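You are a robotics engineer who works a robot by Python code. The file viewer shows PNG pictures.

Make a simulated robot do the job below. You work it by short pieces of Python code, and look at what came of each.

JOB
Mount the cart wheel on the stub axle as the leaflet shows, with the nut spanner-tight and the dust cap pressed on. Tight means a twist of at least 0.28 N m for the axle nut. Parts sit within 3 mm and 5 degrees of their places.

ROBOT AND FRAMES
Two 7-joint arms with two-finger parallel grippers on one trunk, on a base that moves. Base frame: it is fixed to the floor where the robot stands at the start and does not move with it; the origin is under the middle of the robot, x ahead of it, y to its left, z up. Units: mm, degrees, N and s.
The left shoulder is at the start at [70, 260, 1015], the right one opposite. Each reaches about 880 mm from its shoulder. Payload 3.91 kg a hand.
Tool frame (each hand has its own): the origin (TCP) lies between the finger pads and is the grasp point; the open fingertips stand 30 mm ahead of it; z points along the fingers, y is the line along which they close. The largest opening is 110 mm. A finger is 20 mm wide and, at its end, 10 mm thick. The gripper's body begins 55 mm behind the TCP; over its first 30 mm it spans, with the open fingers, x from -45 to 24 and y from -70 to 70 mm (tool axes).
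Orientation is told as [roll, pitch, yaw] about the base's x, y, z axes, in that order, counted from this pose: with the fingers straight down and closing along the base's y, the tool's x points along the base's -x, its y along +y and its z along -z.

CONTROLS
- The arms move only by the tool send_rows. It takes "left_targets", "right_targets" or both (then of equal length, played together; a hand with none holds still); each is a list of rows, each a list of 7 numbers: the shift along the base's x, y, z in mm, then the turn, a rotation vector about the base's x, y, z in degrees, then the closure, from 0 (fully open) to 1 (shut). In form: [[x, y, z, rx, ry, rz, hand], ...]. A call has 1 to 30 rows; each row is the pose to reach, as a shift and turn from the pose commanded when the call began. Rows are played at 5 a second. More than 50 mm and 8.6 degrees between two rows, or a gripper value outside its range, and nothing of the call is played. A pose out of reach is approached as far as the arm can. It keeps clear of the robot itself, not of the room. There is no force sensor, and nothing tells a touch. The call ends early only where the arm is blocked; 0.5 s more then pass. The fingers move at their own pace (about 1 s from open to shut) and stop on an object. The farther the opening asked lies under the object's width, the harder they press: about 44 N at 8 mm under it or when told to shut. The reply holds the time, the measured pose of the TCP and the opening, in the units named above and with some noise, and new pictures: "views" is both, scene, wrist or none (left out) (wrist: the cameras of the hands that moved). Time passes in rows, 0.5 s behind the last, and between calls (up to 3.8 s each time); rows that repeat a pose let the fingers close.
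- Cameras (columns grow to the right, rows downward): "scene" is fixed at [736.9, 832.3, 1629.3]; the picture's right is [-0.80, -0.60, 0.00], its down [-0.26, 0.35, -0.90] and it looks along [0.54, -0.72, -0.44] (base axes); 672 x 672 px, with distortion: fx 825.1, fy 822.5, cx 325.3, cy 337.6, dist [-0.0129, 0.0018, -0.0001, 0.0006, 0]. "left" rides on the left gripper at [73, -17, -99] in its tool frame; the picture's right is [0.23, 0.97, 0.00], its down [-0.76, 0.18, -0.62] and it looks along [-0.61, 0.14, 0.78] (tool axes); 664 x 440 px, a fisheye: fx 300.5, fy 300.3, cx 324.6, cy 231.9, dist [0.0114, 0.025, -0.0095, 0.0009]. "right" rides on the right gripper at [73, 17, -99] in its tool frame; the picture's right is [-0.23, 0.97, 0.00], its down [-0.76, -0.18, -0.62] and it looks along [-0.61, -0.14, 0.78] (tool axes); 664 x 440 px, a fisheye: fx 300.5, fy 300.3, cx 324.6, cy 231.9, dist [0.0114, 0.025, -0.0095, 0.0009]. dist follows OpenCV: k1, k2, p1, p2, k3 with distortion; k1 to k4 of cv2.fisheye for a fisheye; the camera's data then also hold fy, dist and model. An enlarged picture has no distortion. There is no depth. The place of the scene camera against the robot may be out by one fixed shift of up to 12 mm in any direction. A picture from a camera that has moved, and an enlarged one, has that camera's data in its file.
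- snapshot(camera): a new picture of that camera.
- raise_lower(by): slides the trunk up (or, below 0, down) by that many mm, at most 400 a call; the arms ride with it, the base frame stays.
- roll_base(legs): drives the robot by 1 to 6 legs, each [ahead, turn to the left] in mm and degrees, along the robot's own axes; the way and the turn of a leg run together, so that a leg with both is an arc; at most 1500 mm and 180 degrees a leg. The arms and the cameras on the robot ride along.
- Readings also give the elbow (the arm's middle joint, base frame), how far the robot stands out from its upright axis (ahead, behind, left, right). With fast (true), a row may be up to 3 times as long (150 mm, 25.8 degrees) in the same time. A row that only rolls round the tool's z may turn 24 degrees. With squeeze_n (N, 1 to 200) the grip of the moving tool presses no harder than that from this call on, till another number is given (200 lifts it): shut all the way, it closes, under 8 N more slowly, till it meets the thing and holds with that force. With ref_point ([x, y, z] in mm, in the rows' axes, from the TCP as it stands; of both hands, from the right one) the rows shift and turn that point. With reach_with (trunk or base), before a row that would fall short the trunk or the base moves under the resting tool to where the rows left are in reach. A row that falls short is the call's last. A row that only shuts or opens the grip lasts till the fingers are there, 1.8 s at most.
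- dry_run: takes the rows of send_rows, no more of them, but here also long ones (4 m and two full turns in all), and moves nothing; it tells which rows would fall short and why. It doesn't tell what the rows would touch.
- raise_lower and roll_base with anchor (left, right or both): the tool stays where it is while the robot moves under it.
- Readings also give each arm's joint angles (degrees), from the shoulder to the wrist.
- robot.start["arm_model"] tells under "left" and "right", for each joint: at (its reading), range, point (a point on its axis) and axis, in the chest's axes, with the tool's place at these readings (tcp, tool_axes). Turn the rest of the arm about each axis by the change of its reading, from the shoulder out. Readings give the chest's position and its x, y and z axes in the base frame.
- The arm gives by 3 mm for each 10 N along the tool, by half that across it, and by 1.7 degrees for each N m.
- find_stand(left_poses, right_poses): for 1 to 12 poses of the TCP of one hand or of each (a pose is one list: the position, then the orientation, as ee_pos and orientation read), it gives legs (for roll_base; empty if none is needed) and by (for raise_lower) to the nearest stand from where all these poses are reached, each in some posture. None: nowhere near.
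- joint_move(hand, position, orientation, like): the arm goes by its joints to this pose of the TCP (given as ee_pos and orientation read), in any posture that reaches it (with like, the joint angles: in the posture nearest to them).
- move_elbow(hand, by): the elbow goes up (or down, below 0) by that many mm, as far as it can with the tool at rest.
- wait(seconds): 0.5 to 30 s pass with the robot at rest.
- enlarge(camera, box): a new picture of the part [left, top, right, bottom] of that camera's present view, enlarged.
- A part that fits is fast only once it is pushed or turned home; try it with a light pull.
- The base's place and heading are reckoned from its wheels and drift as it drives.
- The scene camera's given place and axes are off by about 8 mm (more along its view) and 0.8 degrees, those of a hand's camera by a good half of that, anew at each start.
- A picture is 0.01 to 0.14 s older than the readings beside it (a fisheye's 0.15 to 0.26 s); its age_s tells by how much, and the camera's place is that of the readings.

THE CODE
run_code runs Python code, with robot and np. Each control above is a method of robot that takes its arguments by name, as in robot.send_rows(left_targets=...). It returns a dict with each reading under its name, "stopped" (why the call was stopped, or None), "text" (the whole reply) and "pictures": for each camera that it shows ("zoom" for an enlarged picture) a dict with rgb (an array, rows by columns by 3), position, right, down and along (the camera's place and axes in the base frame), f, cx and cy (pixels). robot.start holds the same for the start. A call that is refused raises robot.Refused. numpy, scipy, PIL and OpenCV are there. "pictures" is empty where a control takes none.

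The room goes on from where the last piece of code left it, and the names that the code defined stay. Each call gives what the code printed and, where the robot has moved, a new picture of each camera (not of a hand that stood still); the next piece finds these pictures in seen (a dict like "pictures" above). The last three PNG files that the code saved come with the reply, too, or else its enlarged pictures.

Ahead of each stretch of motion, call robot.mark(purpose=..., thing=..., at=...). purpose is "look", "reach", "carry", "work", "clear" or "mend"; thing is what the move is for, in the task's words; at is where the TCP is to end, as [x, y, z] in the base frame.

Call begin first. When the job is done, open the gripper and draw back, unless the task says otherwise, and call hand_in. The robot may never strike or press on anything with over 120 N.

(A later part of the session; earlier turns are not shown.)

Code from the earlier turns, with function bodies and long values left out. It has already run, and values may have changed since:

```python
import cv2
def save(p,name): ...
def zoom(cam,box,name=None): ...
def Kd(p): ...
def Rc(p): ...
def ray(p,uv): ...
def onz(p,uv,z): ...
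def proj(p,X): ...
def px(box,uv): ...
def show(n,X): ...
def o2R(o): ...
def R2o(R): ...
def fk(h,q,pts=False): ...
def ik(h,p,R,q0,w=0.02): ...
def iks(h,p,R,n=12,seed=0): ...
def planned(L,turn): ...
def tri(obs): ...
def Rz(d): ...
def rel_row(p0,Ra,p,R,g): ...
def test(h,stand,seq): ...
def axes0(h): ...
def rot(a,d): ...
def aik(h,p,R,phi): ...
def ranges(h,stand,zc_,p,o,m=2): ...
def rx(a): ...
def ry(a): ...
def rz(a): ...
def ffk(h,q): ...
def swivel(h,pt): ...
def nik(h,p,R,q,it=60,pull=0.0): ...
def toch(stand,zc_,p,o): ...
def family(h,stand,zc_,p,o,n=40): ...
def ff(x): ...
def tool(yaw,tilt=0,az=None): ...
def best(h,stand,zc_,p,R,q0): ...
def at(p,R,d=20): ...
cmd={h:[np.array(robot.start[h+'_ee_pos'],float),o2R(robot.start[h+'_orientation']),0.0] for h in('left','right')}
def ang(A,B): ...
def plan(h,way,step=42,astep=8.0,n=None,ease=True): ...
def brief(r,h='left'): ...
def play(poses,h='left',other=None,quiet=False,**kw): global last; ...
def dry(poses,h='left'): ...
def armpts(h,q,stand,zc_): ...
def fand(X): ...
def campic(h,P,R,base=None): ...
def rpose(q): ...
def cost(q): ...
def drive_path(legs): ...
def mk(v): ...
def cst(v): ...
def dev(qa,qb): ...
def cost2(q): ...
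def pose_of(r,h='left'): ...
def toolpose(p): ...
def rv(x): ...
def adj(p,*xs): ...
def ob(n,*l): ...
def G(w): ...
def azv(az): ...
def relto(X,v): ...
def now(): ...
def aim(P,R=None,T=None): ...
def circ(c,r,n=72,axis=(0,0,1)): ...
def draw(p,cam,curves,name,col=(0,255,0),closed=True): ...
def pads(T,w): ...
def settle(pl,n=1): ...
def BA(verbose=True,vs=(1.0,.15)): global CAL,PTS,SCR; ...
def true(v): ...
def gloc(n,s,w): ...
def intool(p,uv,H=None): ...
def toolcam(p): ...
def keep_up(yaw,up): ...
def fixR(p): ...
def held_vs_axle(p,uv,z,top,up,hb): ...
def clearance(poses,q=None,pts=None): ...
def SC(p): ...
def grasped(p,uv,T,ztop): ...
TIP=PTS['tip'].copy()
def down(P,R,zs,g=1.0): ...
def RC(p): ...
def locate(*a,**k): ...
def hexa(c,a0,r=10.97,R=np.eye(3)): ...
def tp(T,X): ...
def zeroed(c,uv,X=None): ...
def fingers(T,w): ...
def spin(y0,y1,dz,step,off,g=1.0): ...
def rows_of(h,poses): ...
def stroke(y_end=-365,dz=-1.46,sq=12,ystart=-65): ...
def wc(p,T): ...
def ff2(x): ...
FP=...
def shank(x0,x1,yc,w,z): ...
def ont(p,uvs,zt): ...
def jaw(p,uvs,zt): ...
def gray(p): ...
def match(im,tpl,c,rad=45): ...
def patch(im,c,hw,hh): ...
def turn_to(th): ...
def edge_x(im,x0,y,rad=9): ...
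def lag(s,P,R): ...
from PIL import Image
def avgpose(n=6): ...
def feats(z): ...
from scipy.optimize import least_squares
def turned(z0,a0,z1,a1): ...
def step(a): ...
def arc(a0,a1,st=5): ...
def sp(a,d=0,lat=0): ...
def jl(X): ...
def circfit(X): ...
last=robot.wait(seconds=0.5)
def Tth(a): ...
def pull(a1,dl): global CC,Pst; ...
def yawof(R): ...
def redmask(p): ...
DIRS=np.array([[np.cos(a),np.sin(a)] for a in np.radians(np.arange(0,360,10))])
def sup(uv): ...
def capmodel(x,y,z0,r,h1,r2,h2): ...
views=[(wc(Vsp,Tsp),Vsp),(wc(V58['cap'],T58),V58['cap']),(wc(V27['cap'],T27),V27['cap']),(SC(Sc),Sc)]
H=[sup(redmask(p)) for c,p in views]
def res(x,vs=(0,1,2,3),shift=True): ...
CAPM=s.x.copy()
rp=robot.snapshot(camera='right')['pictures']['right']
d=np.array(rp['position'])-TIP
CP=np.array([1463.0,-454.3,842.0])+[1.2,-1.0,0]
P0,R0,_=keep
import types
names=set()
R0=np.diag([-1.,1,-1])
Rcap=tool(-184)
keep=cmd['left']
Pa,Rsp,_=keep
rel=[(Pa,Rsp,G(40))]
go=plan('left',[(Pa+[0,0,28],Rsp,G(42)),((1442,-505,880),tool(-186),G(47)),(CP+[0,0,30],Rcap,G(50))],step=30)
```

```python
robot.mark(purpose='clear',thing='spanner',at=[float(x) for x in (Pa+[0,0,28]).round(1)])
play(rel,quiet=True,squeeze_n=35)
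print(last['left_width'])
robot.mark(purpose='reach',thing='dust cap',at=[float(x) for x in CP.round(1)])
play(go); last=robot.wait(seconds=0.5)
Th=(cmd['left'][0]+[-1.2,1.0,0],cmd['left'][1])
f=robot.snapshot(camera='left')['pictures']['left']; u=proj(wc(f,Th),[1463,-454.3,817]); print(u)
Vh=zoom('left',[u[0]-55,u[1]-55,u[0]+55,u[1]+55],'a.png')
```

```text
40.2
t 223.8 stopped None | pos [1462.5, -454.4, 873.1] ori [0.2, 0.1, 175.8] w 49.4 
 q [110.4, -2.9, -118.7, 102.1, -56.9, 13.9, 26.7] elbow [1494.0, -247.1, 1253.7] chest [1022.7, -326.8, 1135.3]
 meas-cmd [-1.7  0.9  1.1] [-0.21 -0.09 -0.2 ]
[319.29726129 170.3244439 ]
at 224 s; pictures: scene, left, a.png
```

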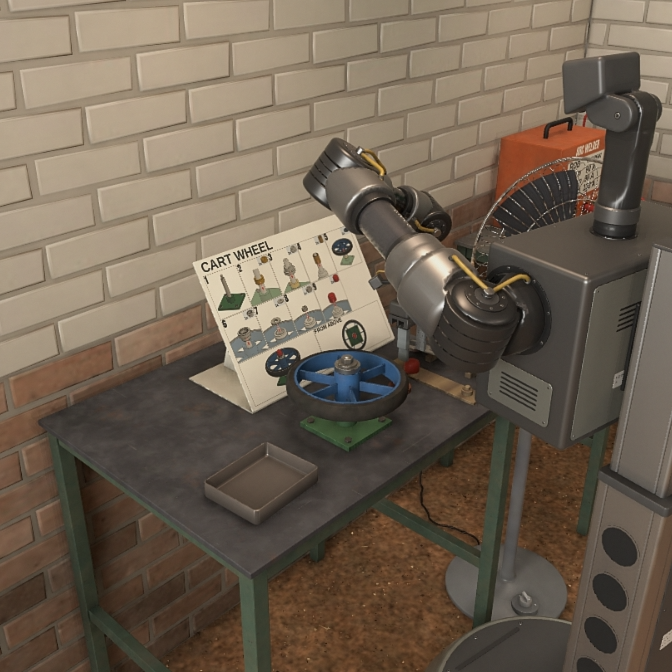

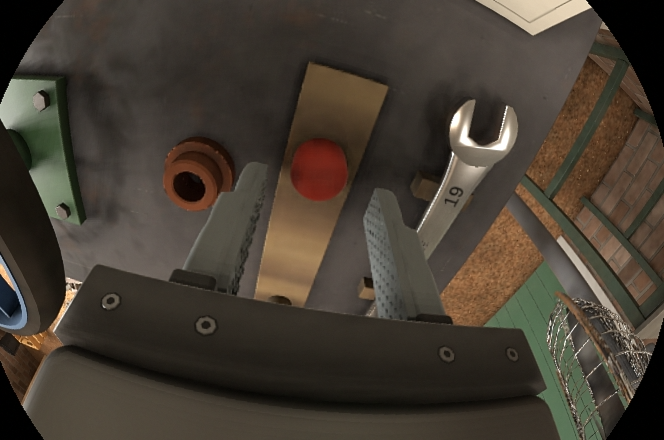

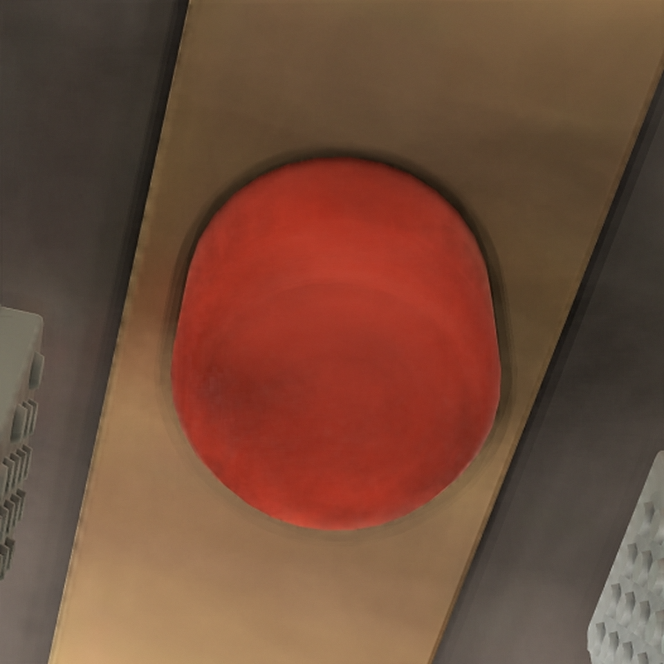

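```python
views.append((wc(Vh,Th),Vh)); H.append(sup(redmask(Vh)))
def res(x,wt={0:.5,1:.2,2:.3,3:.1,4:1.0}):
    out=[]
    for i in wt:
        c,p=views[i]; X=capmodel(*x[:7]); d=np.linalg.norm(X.mean(0)-c['position']); e=(sup(proj(c,X))-H[i])*d/p['f']
        s=np.linalg.lstsq(DIRS,e,rcond=None)[0]; out+= list(e-DIRS@s)+list(s*wt[i])
    return np.array(out)
s=least_squares(res,CAPM,loss='soft_l1',f_scale=.3); print(s.x.round(2),np.abs(s.fun).mean()); CAPM=s.x.copy()
print(s.fun.reshape(5,-1)[:,-2:].round(2))
for z0_ in (804.5,805.5,806.5):
    s2=least_squares(lambda y:res(np.r_[y[:2],z0_,y[2:]],{4:1.0}),np.delete(CAPM,2)); print(z0_,s2.x.round(2), (Th[1].T@(np.r_[s2.x[:2],z0_]-Th[0])).round(2))
```

```text
[1462.92 -454.49  806.71   15.31   16.69   13.61   20.64] 0.10188143238164565
[[-0.31  0.47]
 [ 0.64  0.31]
 [ 0.2  -0.33]
 [-0.1  -0.1 ]
 [ 0.18 -0.04]]
804.5 [1461.79 -454.46   15.63   16.85   13.81   20.97] [-1.2   0.25 67.5 ]
805.5 [1462.25 -454.4    15.54   16.75   13.73   20.84] [-0.74  0.16 66.5 ]
806.5 [1462.72 -454.35   15.44   16.64   13.64   20.71] [-0.28  0.07 65.5 ]
at 224 s; pictures: none, as the robot has not moved
```

```python
CP=np.array([1463.9,-455.4,841.5])
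robot.mark(purpose='reach',thing='dust cap',at=[float(x) for x in CP.round(1)])
play([(CP+[0,0,17],Rcap,G(46)),(CP+[0,0,4],Rcap,G(41)),(CP,Rcap,G(39))],quiet=True)
play([(CP,Rcap,1.0)],squeeze_n=15); last=robot.wait(seconds=0.5); print(last['left_width'])
Tg=(CP+[-1.2,1.0,0],Rcap)
Vg=zoom('left',[255,140,385,270],'a.png'); zoom('scene',[390,340,436,386],'b.png')
```

```text
t 226.9 stopped None | pos [1463.0, -454.3, 842.0] ori [0.0, 0.1, 175.9] w 30.3 
 q [106.6, -3.9, -120.5, 100.3, -56.2, 11.0, 25.9] elbow [1496.7, -252.4, 1227.1] chest [1022.8, -326.9, 1135.3]
 meas-cmd [-0.9  1.1  0.5] [-0.01 -0.1  -0.1 ]
30.3
at 227 s; pictures: scene, left, a.png, b.png
```

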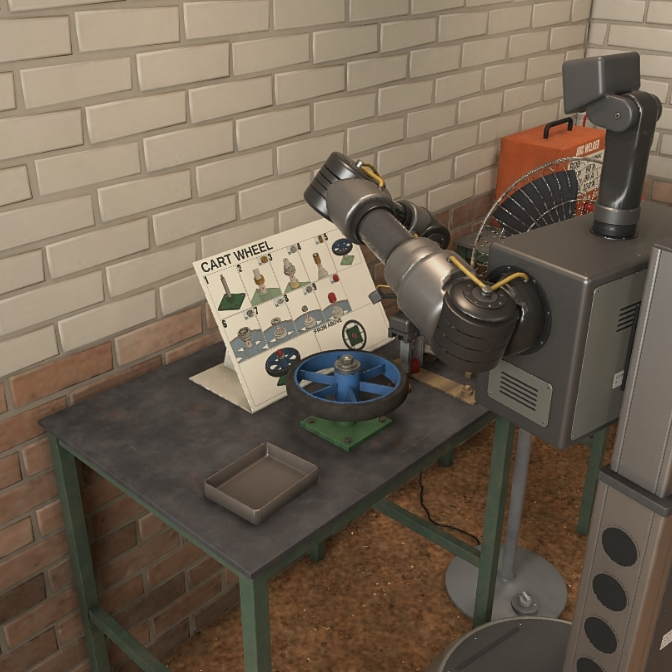

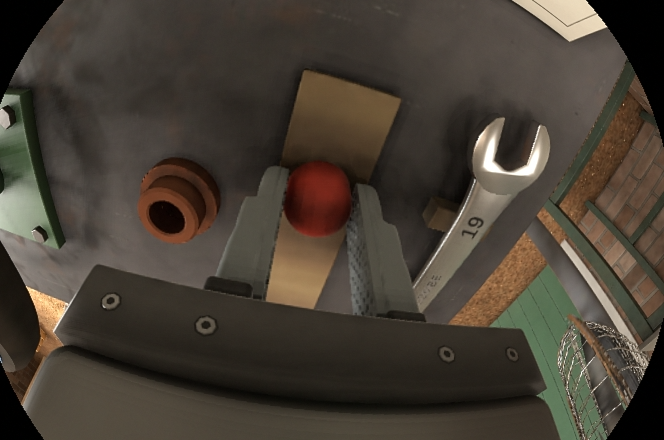

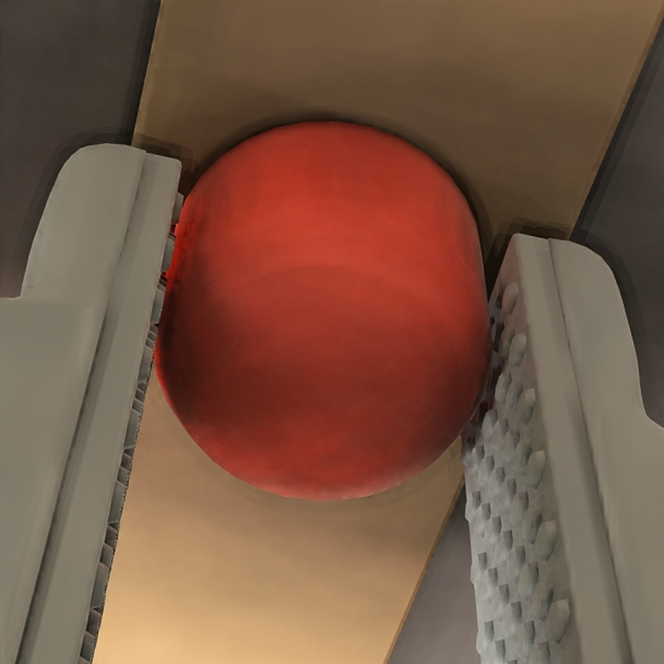

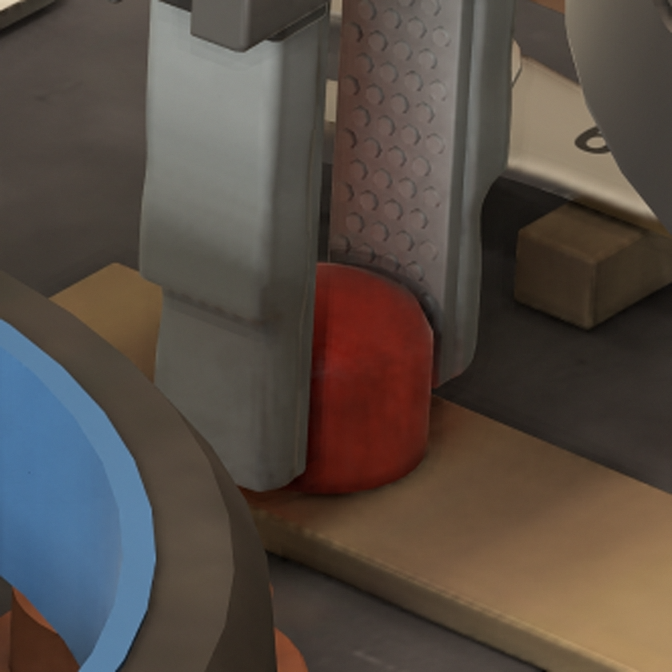

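```python
AX=np.array([1456.0,-214.05,0])
pl=plan('left',[(CP+[0,0,32],Rcap,1.0),((1462,-425,940),Rcap,1.0),((1459,-335,1000),Rcap,1.0),(AX+[0,-25,1004],Rcap,1.0),(AX+[0,0,990],Rcap,1.0)],step=42)
t=dry(pl); print(clearance(pl)[0]); print([p[0].round().tolist() for p in pl])
assert 'every row' in t
robot.mark(purpose='carry',thing='dust cap',at=[1456.0,-214.0,969.7])
play(pl); last=robot.wait(seconds=0.5)
Vc=zoom('left',[255,125,385,255],'a.png'); Sc2=zoom('scene',[325,325,371,371],'b.png'); Rc2=zoom('right',[396,88,436,128],'c.png')
```

```text
dry 10 rows: every row is in reach
[(132, 85), (152, 104), (171, 123), (189, 141), (204, 157), (216, 168), (222, 175), (228, 181), (230, 182), (227, 179)]
[[1464.0, -455.0, 864.0], [1463.0, -449.0, 901.0], [1462.0, -429.0, 934.0], [1461.0, -404.0, 962.0], [1460.0, -374.0, 986.0], [1459.0, -339.0, 1000.0], [1458.0, -301.0, 1002.0], [1456.0, -263.0, 1004.0], [1456.0, -226.0, 999.0], [1456.0, -214.0, 990.0]]
t 229.9 stopped None | pos [1453.6, -213.0, 990.0] ori [0.0, 0.1, 175.8] w 30.3 
 q [130.8, 35.1, -117.5, 138.0, -64.2, 20.2, 22.4] elbow [1470.7, 14.1, 1338.6] chest [1022.9, -327.2, 1135.1]
 meas-cmd [-2.4   1.05  0.  ] [-0.01 -0.1  -0.2 ]
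at 230 s; pictures: scene, left, a.png, b.png, c.png
```

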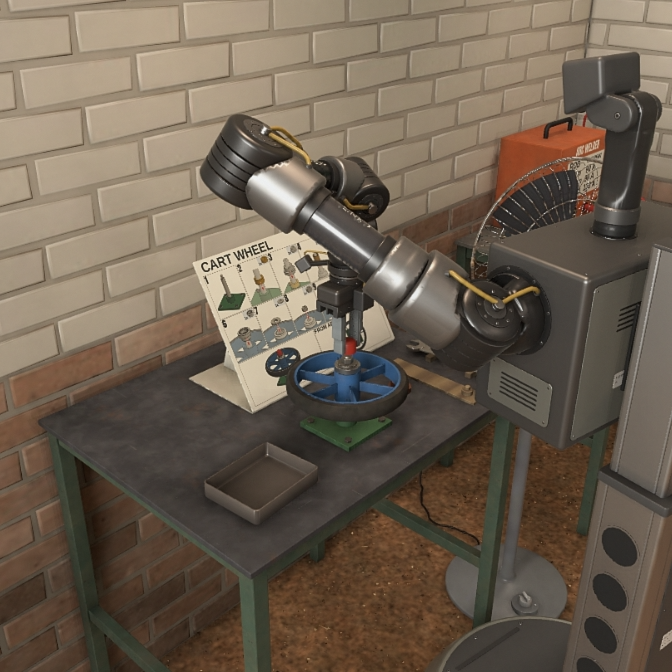

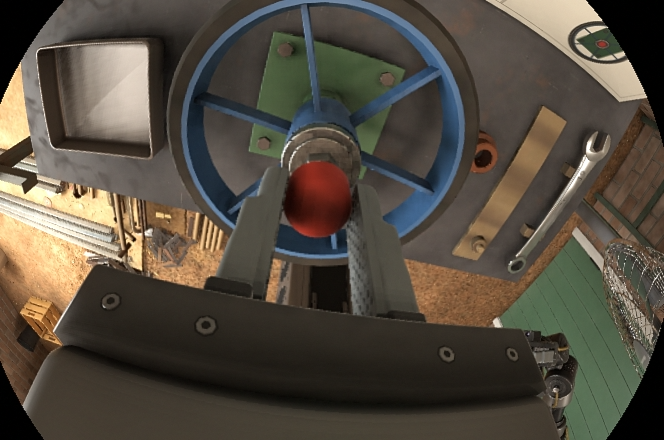

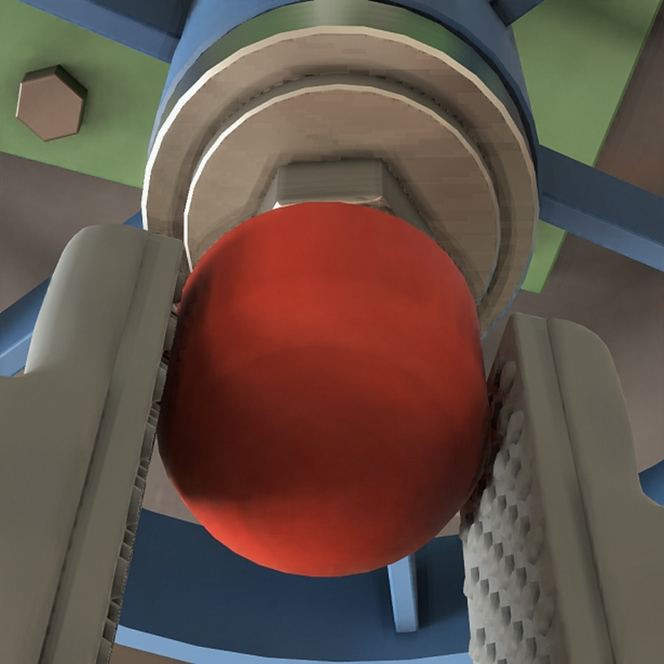

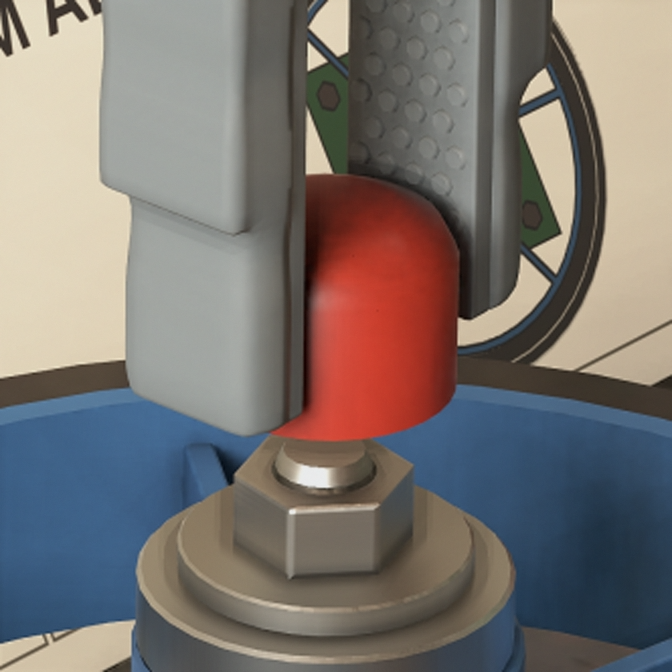

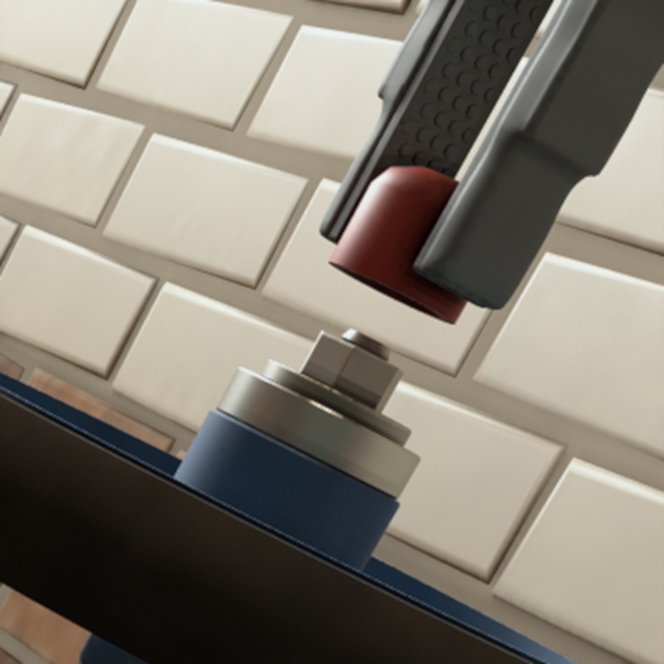

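```python
def vpl(c,uv):
    o=np.array(c['position']); n_=np.r_[(TIP-o)[:2],0]; n_/=np.linalg.norm(n_); l_=np.array([n_[1],-n_[0],0]); v=ray(c,np.array(uv,float)); X=o+v*(((TIP-o)@n_)/(v@n_))[:,None]
    return np.c_[(X-TIP)@l_,X[:,2]].round(2),l_
cr=RC(Rc2)
for nm,uv in dict(cap=[(330,262),(455,323)],bear=[(239,367),(420,457)],wash=[(269,361),(411,431)],hub=[(211,409),(399,502)],tip=[(351,330),(385,348)],capside=[(368,186),(465,305)]).items():
    X,lr=vpl(cr,uv); print('R',nm,X.tolist(),X.mean(0).round(2))
cs=SC(Sc2)
for nm,uv in dict(cap=[(457,385),(458,270)],bear=[(136,575),(516,578)],wash=[(177,540),(474,543)],tip=[(277,462),(372,463)]).items():
    X,ls=vpl(cs,uv); print('S',nm,X.tolist(),X.mean(0).round(2))
print(lr,ls)
Tc=(cmd['left'][0]+[-1.1,1.0,0],Rcap)
cw=wc(Vc,Tc); Hc=sup(redmask(Vc))
def rc(y):
    X=capmodel(y[0],y[1],Tc[0][2]-35.2,*CAPM[3:]); return sup(proj(cw,X))-Hc
s=least_squares(rc,[1455,-213],loss='soft_l1'); print('cap by wrist',s.x.round(2))
im=Vc['rgb'].copy()
for X in (capmodel(*s.x,Tc[0][2]-35.2,*CAPM[3:])[:60],capmodel(*s.x,934.5,17.7,0,17.7,0)[:60],capmodel(*s.x,930.4,22.7,0,17.7,0)[:60]):
    for u in proj(cw,X): cv2.circle(im,(int(u[0]),int(u[1])),2,(0,255,0),-1)
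Image.fromarray(im).save('a.png')
```

```text
R cap [[-16.35, 956.12], [14.07, 956.24]] [ -1.14 956.18]
R bear [[-23.07, 929.88], [22.11, 929.95]] [-4.8000e-01  9.2992e+02]
R wash [[-17.77, 933.61], [17.49, 933.75]] [-1.4000e-01  9.3368e+02]
R hub [[-24.16, 919.81], [23.1, 920.05]] [-5.3000e-01  9.1993e+02]
R tip [[-5.08, 946.19], [3.41, 945.99]] [-8.4000e-01  9.4609e+02]
R capside [[-16.98, 972.12], [14.01, 960.13]] [ -1.49 966.12]
S cap [[14.81, 954.96], [14.67, 970.58]] [ 14.74 962.77]
S bear [[-23.77, 928.19], [22.42, 928.53]] [-6.7000e-01  9.2836e+02]
S wash [[-18.81, 933.12], [17.23, 933.3]] [-7.9000e-01  9.3321e+02]
S tip [[-6.78, 944.07], [4.71, 944.12]] [ -1.04 944.1 ]
[ 0.78864446 -0.6148495   0.        ] [-0.82094942 -0.57100092  0.        ]
cap by wrist [1454.27 -213.05]
at 230 s; pictures: a.png
```

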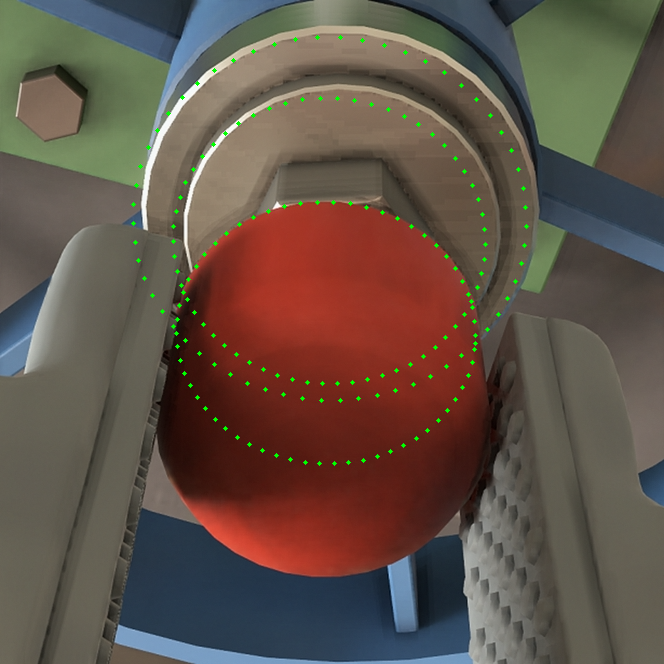

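```python
AX=AX+[0.6,-0.6,0]
play([(AX+[0,0,983],Rcap,1.0),(AX+[0,0,979],Rcap,1.0)],quiet=True); last=robot.wait(seconds=0.5)
Vc=zoom('left',[255,125,385,255],'a.png'); Sc2=zoom('scene',[325,325,371,371],'b.png'); Rc2=zoom('right',[396,88,436,128],'c.png')
Tc=(cmd['left'][0]+[-1.1,1.0,0],Rcap); cw=wc(Vc,Tc)
im=Vc['rgb'].copy(); xy=s.x+[0.6,-0.6]
for X in (capmodel(*xy,Tc[0][2]-35.2,*CAPM[3:])[:60],capmodel(*xy,932.3,17.9,0,17.7,0)[:60],capmodel(*xy,928.5,22.9,0,17.7,0)[:60]):
    for u in proj(cw,X): cv2.circle(im,(int(u[0]),int(u[1])),2,(0,255,0),-1)
Image.fromarray(im).save('a.png')
```

```text
at 232 s; pictures: scene, left, b.png, c.png, a.png
```

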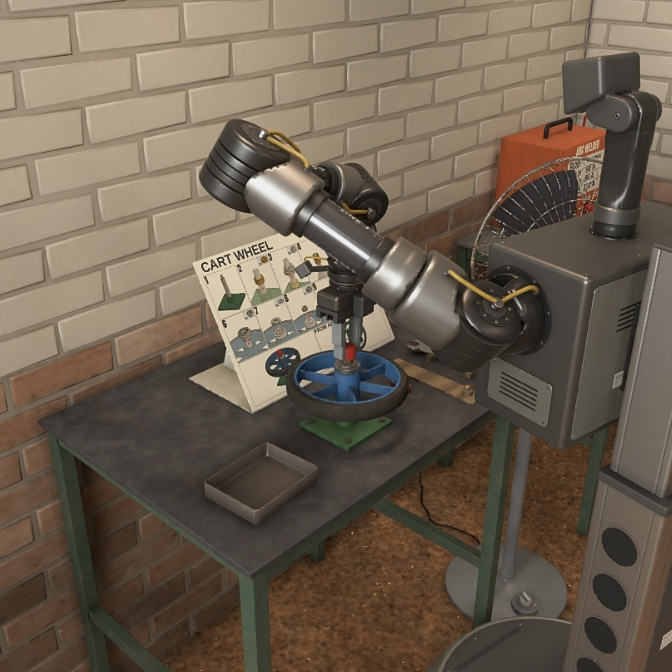

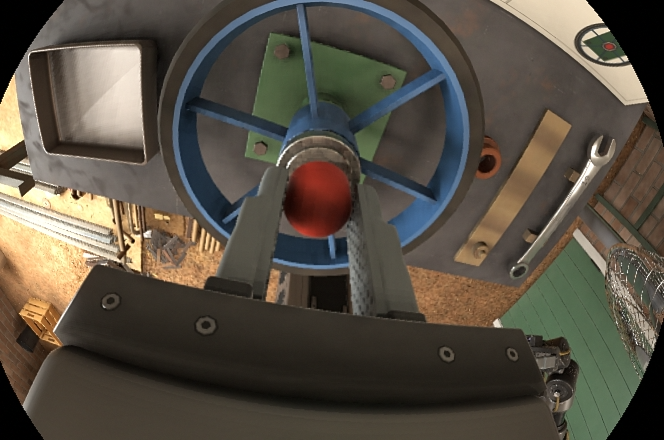

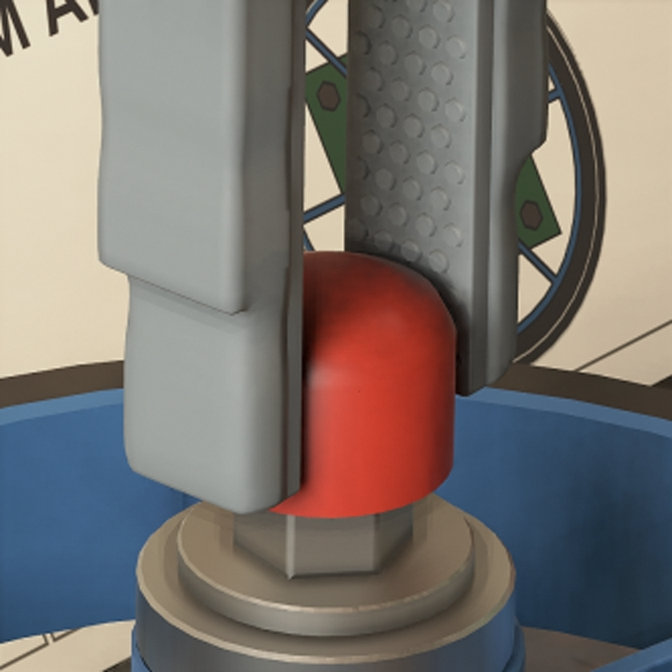

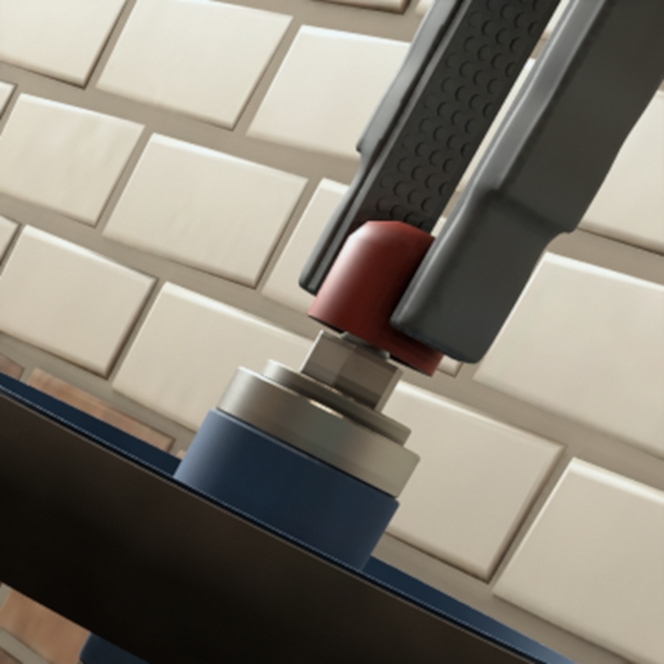

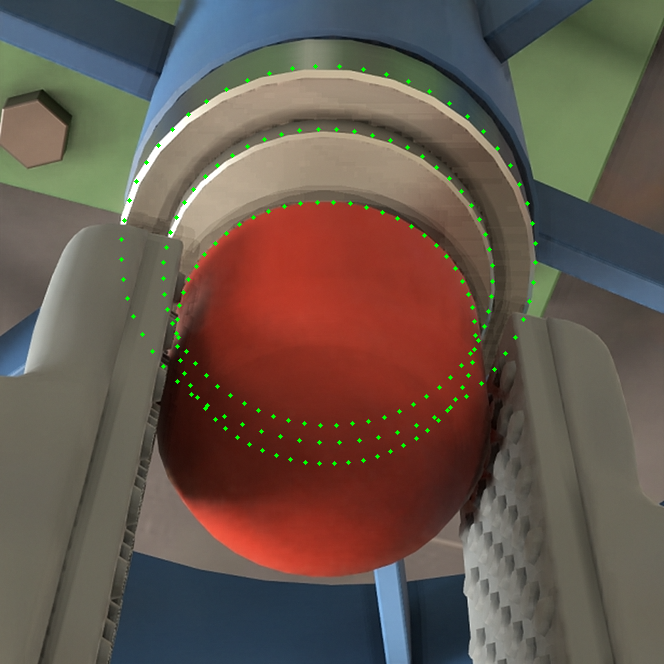

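```python
def capz(p):
    c=RC(p); a=p['rgb'].astype(float); m=((a[...,0]>1.7*a[...,1])&(a[...,0]>1.7*a[...,2])&(a[...,0]>25)); m[:120]=0; m[:,:230]=0; m[480:]=0
    m=cv2.morphologyEx(m.astype(np.uint8),cv2.MORPH_OPEN,np.ones((3,3),np.uint8)); v,u=np.nonzero(m); X,_=vpl(c,np.c_[u,v]); k=X[:,0]<-5
    return np.percentile(X[k,1],[0.3,99.7]).round(2),np.percentile(X[:,0],[0.1,99.9]).round(2)
def capcheck():
    global Vc,Sc2,Rc2
    Vc=zoom('left',[255,125,385,255],'a.png'); Sc2=zoom('scene',[325,330,371,376],'b.png'); Rc2=zoom('right',[396,88,436,128],'c.png')
    print('cmd z',cmd['left'][0][2],'meas',last['left_ee_pos'],toolpose(Vc)[0].round(1),'w',last['left_width'],'cap',capz(Rc2))
print(capz(Rc2))
robot.mark(purpose='work',thing='dust cap (press home)',at=[float(AX[0]),float(AX[1]),966.0])
play([(AX+[0,0,z],Rcap,1.0) for z in (975.5,972,969,967)],quiet=True); last=robot.wait(seconds=0.5)
capcheck()
```

```text
(array([945.44, 969.05]), array([-11.3 ,  14.72]))
cmd z 967.0 meas [1455.0, -213.0, 968.8] [1454.9 -211.9  970.8] w 30.3 cap (array([935.72, 958.96]), array([-11.4 ,  14.32]))
at 233 s; pictures: scene, left, a.png, b.png, c.png
```

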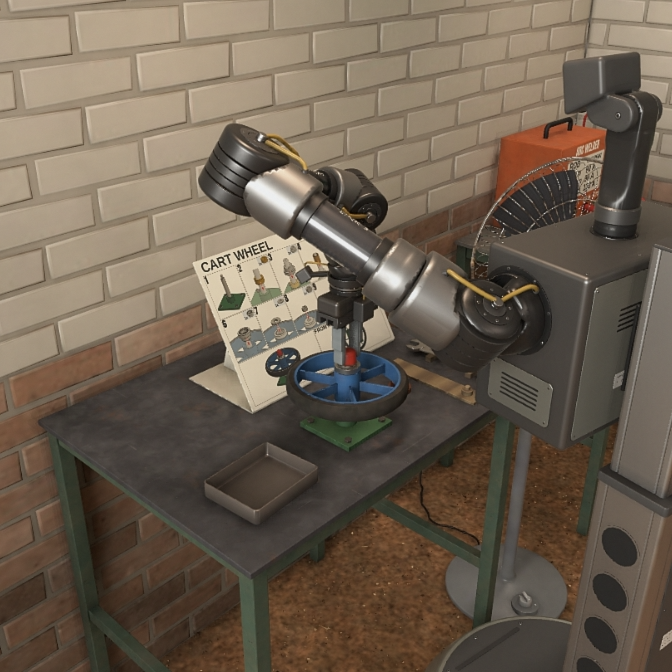

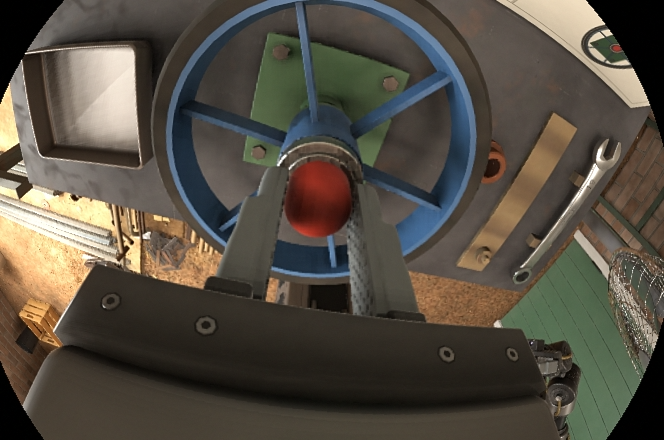

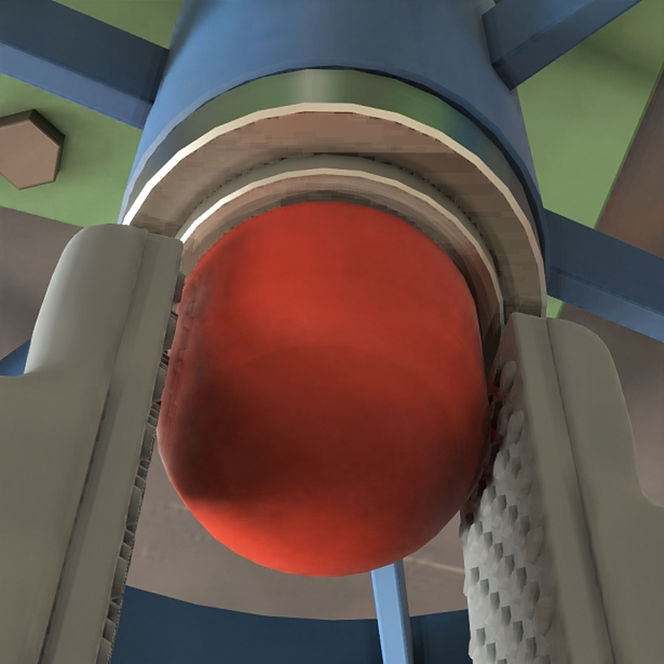

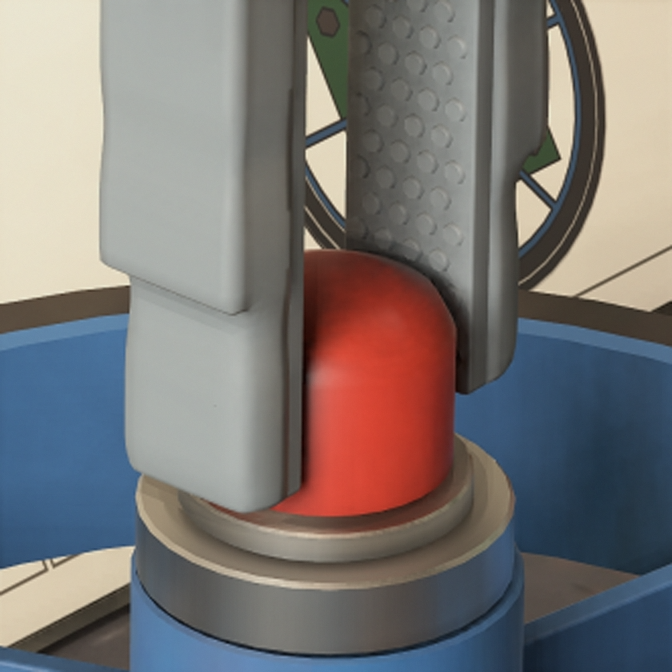

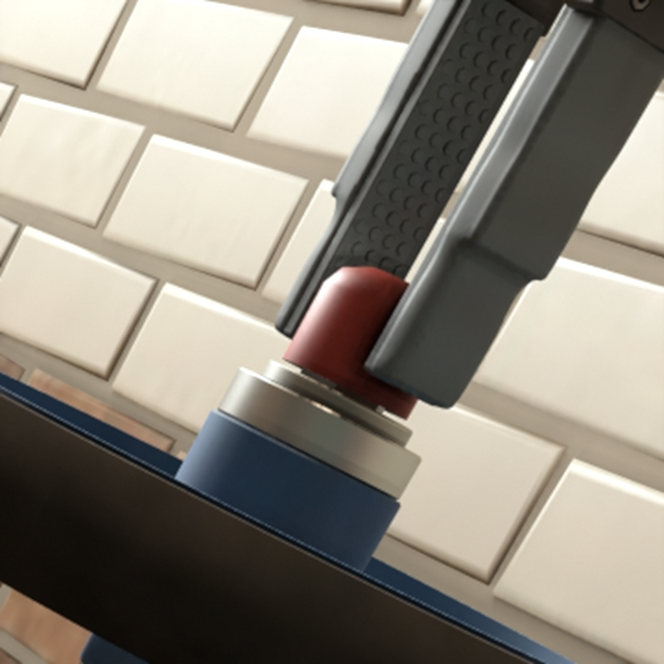

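```python
play([(AX+[0,0,z],Rcap,1.0) for z in (965,963)],quiet=True); last=robot.wait(seconds=0.5)
capcheck()
```

```text
cmd z 963.0 meas [1455.8, -213.6, 967.0] [1456.1 -213.5  967.9] w 30.5 cap (array([934.66, 957.78]), array([-11.13,  14.35]))
at 234 s; pictures: scene, a.png, b.png, c.png
```

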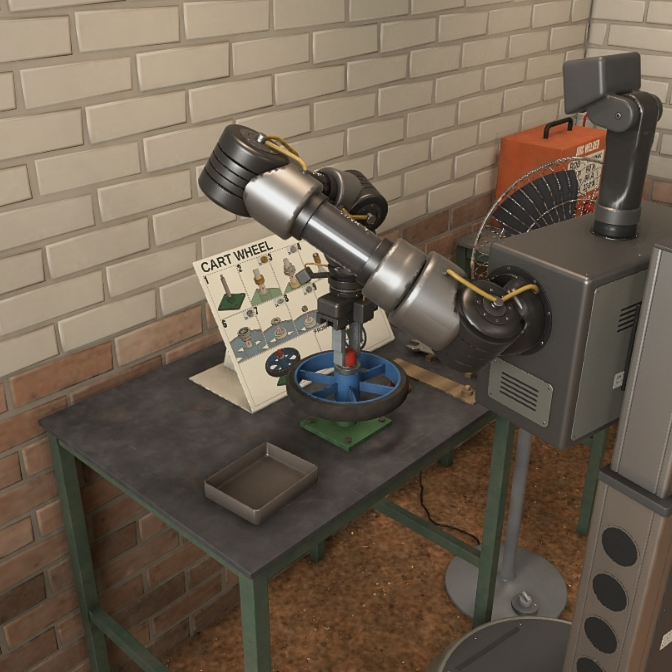

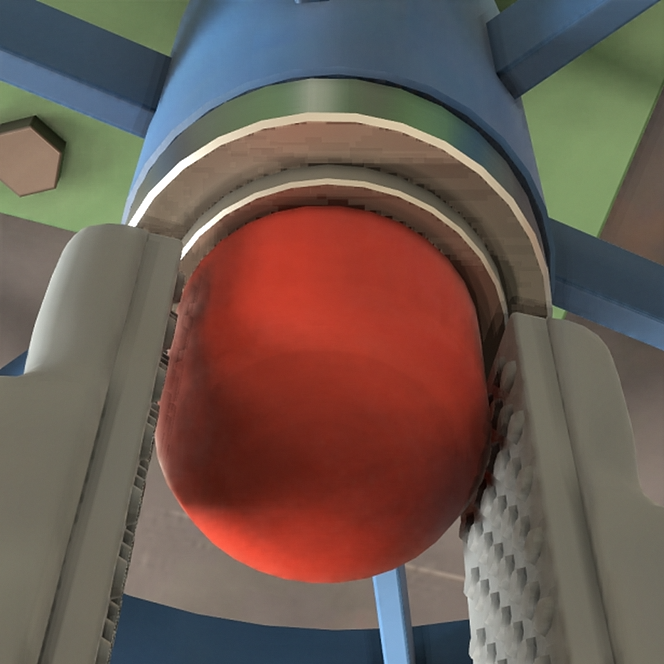

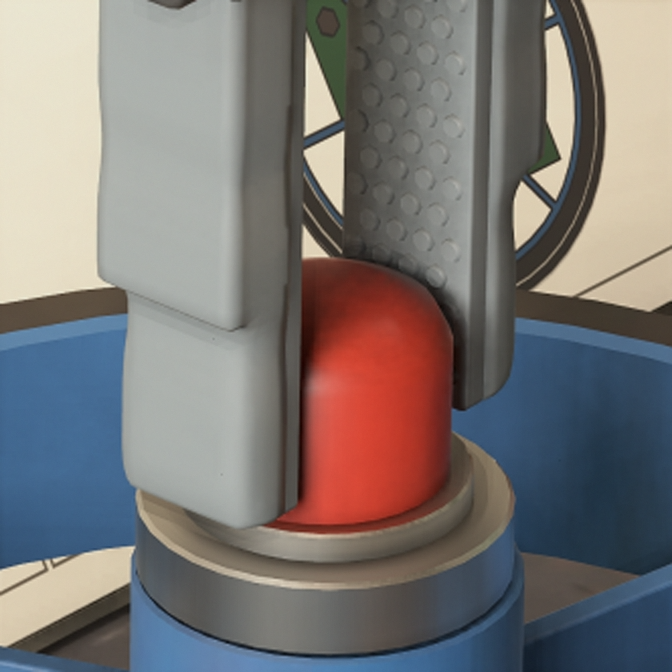

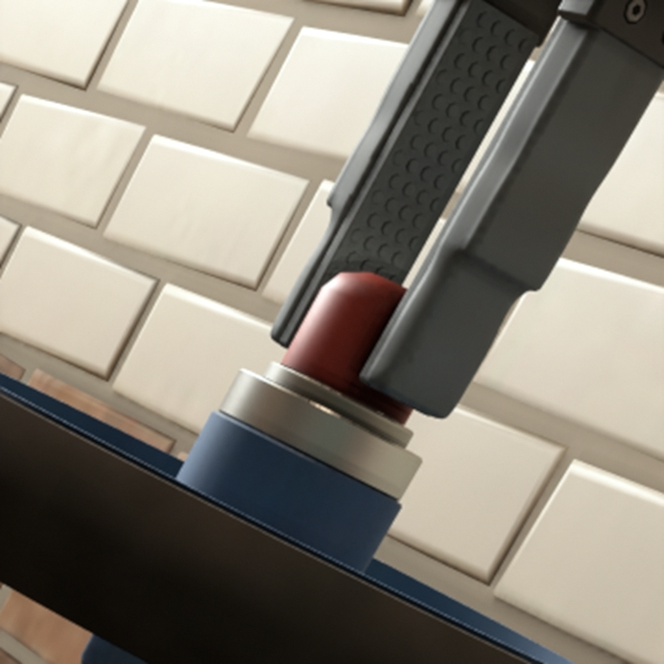

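```python
z1=zoom('right',[409,102,425,118]); 
im=Image.fromarray(Rc2['rgb'][250:480,230:460]).resize((920,920),Image.BICUBIC).rotate(26.5,Image.BICUBIC); 
a=np.clip((np.array(im)/255.)**0.7*255,0,255).astype(np.uint8); Image.fromarray(a).save('a.png')
save(z1,'b.png')
```

```text
at 234 s; pictures: a.png, b.png
```

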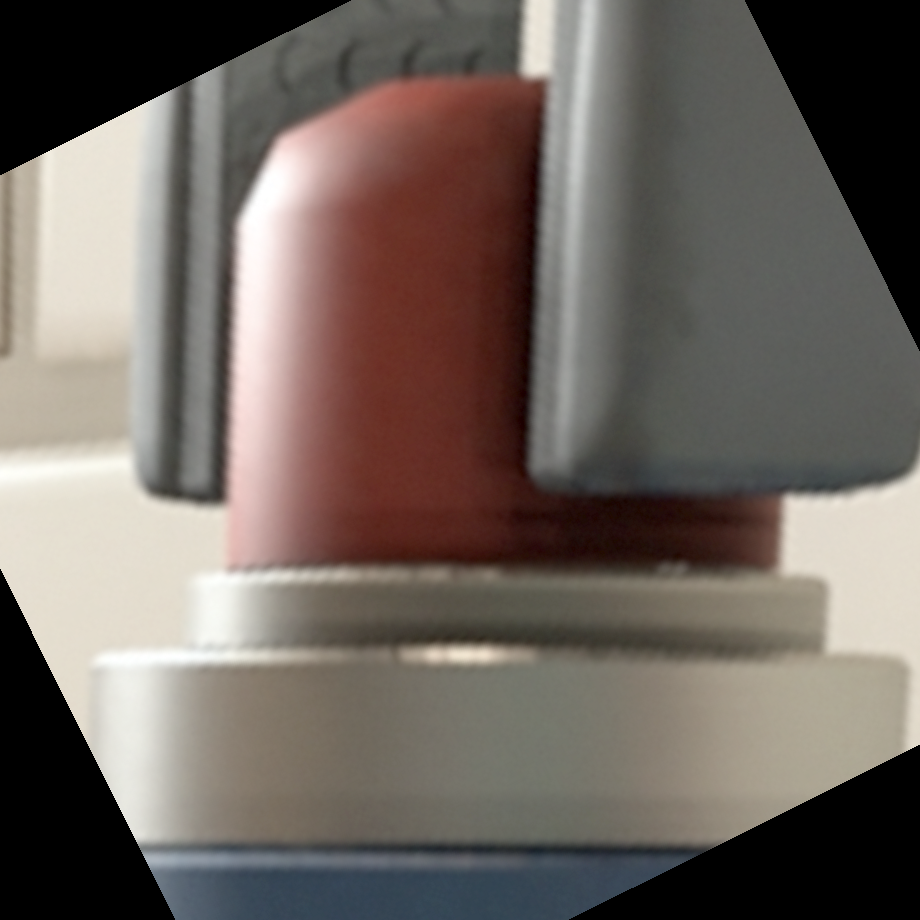

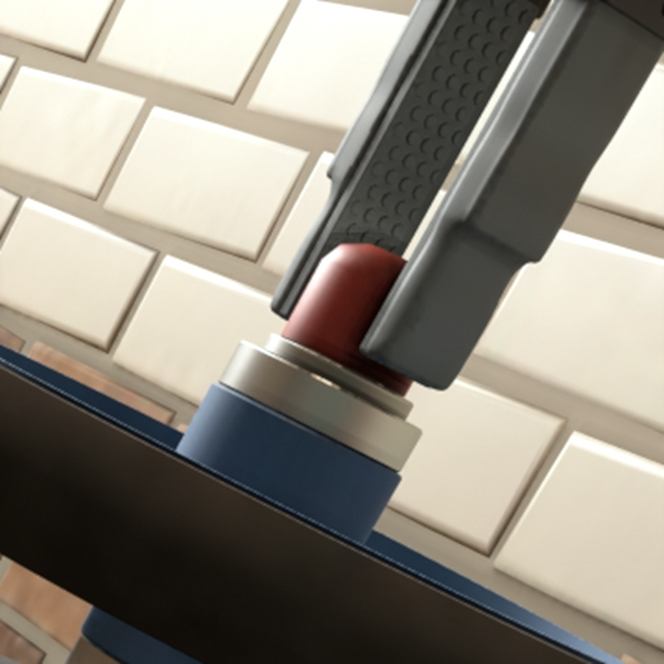

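```python
def flat(p,name):
    im=Image.fromarray(p['rgb'][250:480,230:460]).resize((920,920),Image.BICUBIC).rotate(26.5,Image.BICUBIC)
    a=np.clip((np.array(im)/255.)**0.7*255,0,255).astype(np.uint8); Image.fromarray(a).save(name); return a
F0=flat(Rc2,'c.png')
play([(AX+[0,0,z],Rcap,1.0) for z in (962.5,961,959.5,958.5)],quiet=True,squeeze_n=38); last=robot.wait(seconds=0.5)
capcheck(); F1=flat(Rc2,'c.png')
```

```text
cmd z 958.5 meas [1455.7, -213.6, 966.8] [1455.6 -213.7  966.6] w 30.2 cap (array([934.57, 957.69]), array([-10.85,  14.54]))
at 236 s; pictures: scene, a.png, b.png, c.png
```

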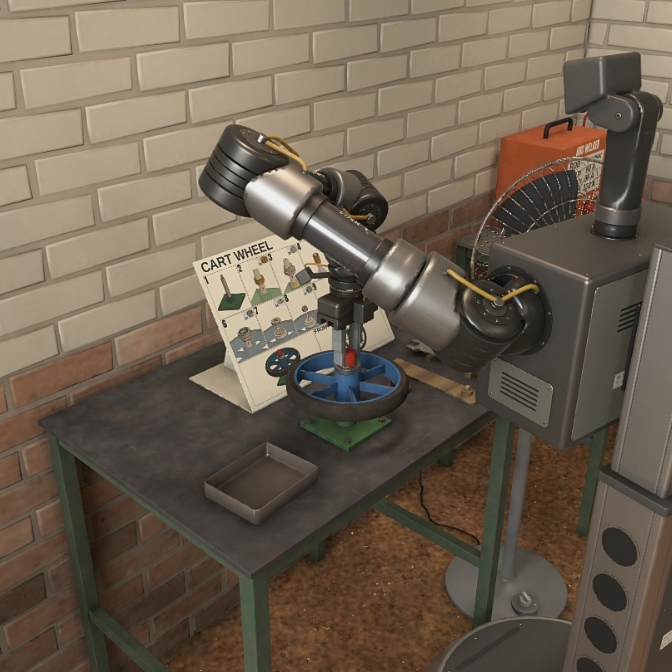

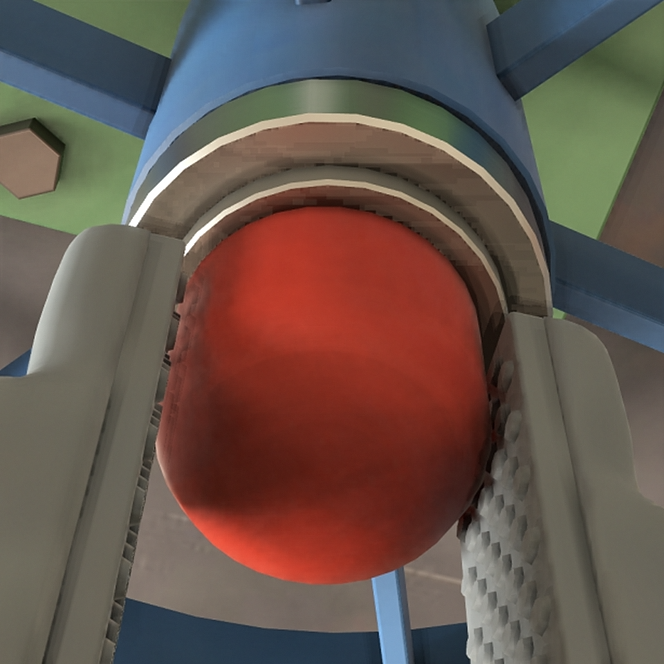

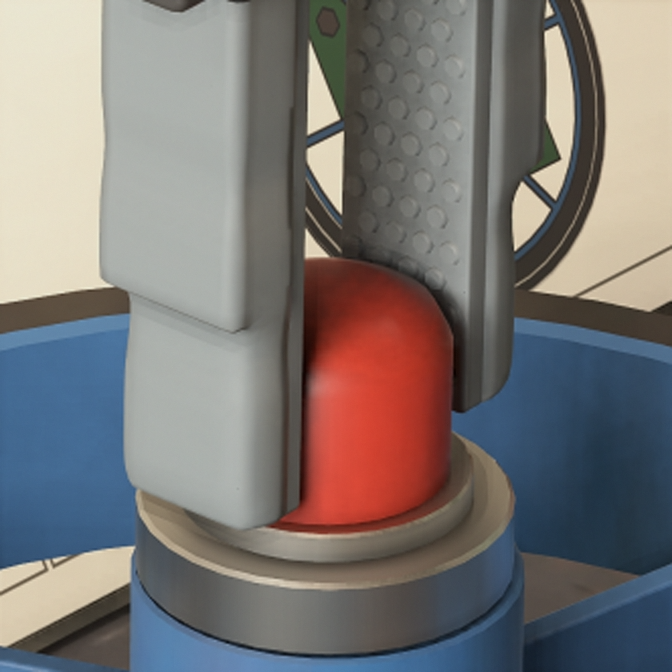

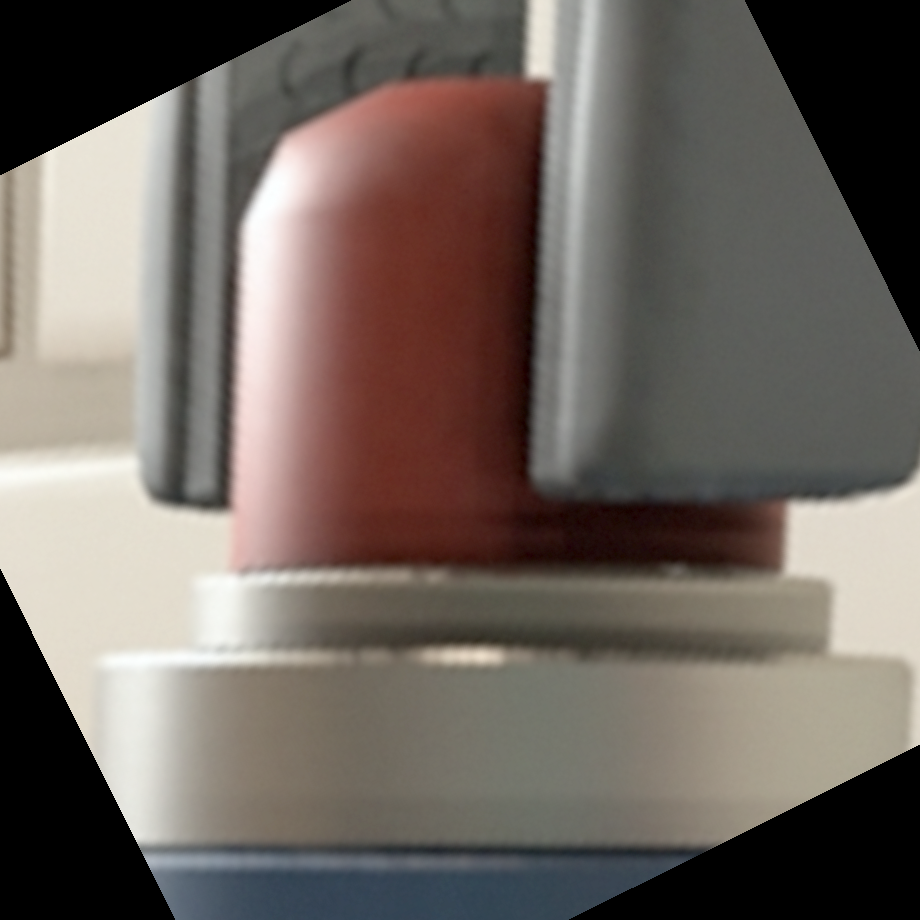

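```python
robot.mark(purpose='work',thing='dust cap (light pull to check it)',at=[float(AX[0]),float(AX[1]),970.5])
play([(AX+[0,0,z],Rcap,1.0) for z in (962,965.5,967,968.5,970.5)],quiet=True,squeeze_n=5); last=robot.wait(seconds=0.5)
capcheck(); F2=flat(Rc2,'c.png')
```

```text
cmd z 970.5 meas [1455.2, -214.3, 969.5] [1455.  -213.8  970. ] w 31.0 cap (array([934.84, 958.05]), array([-11.85,  13.91]))
at 238 s; pictures: scene, a.png, b.png, c.png
```

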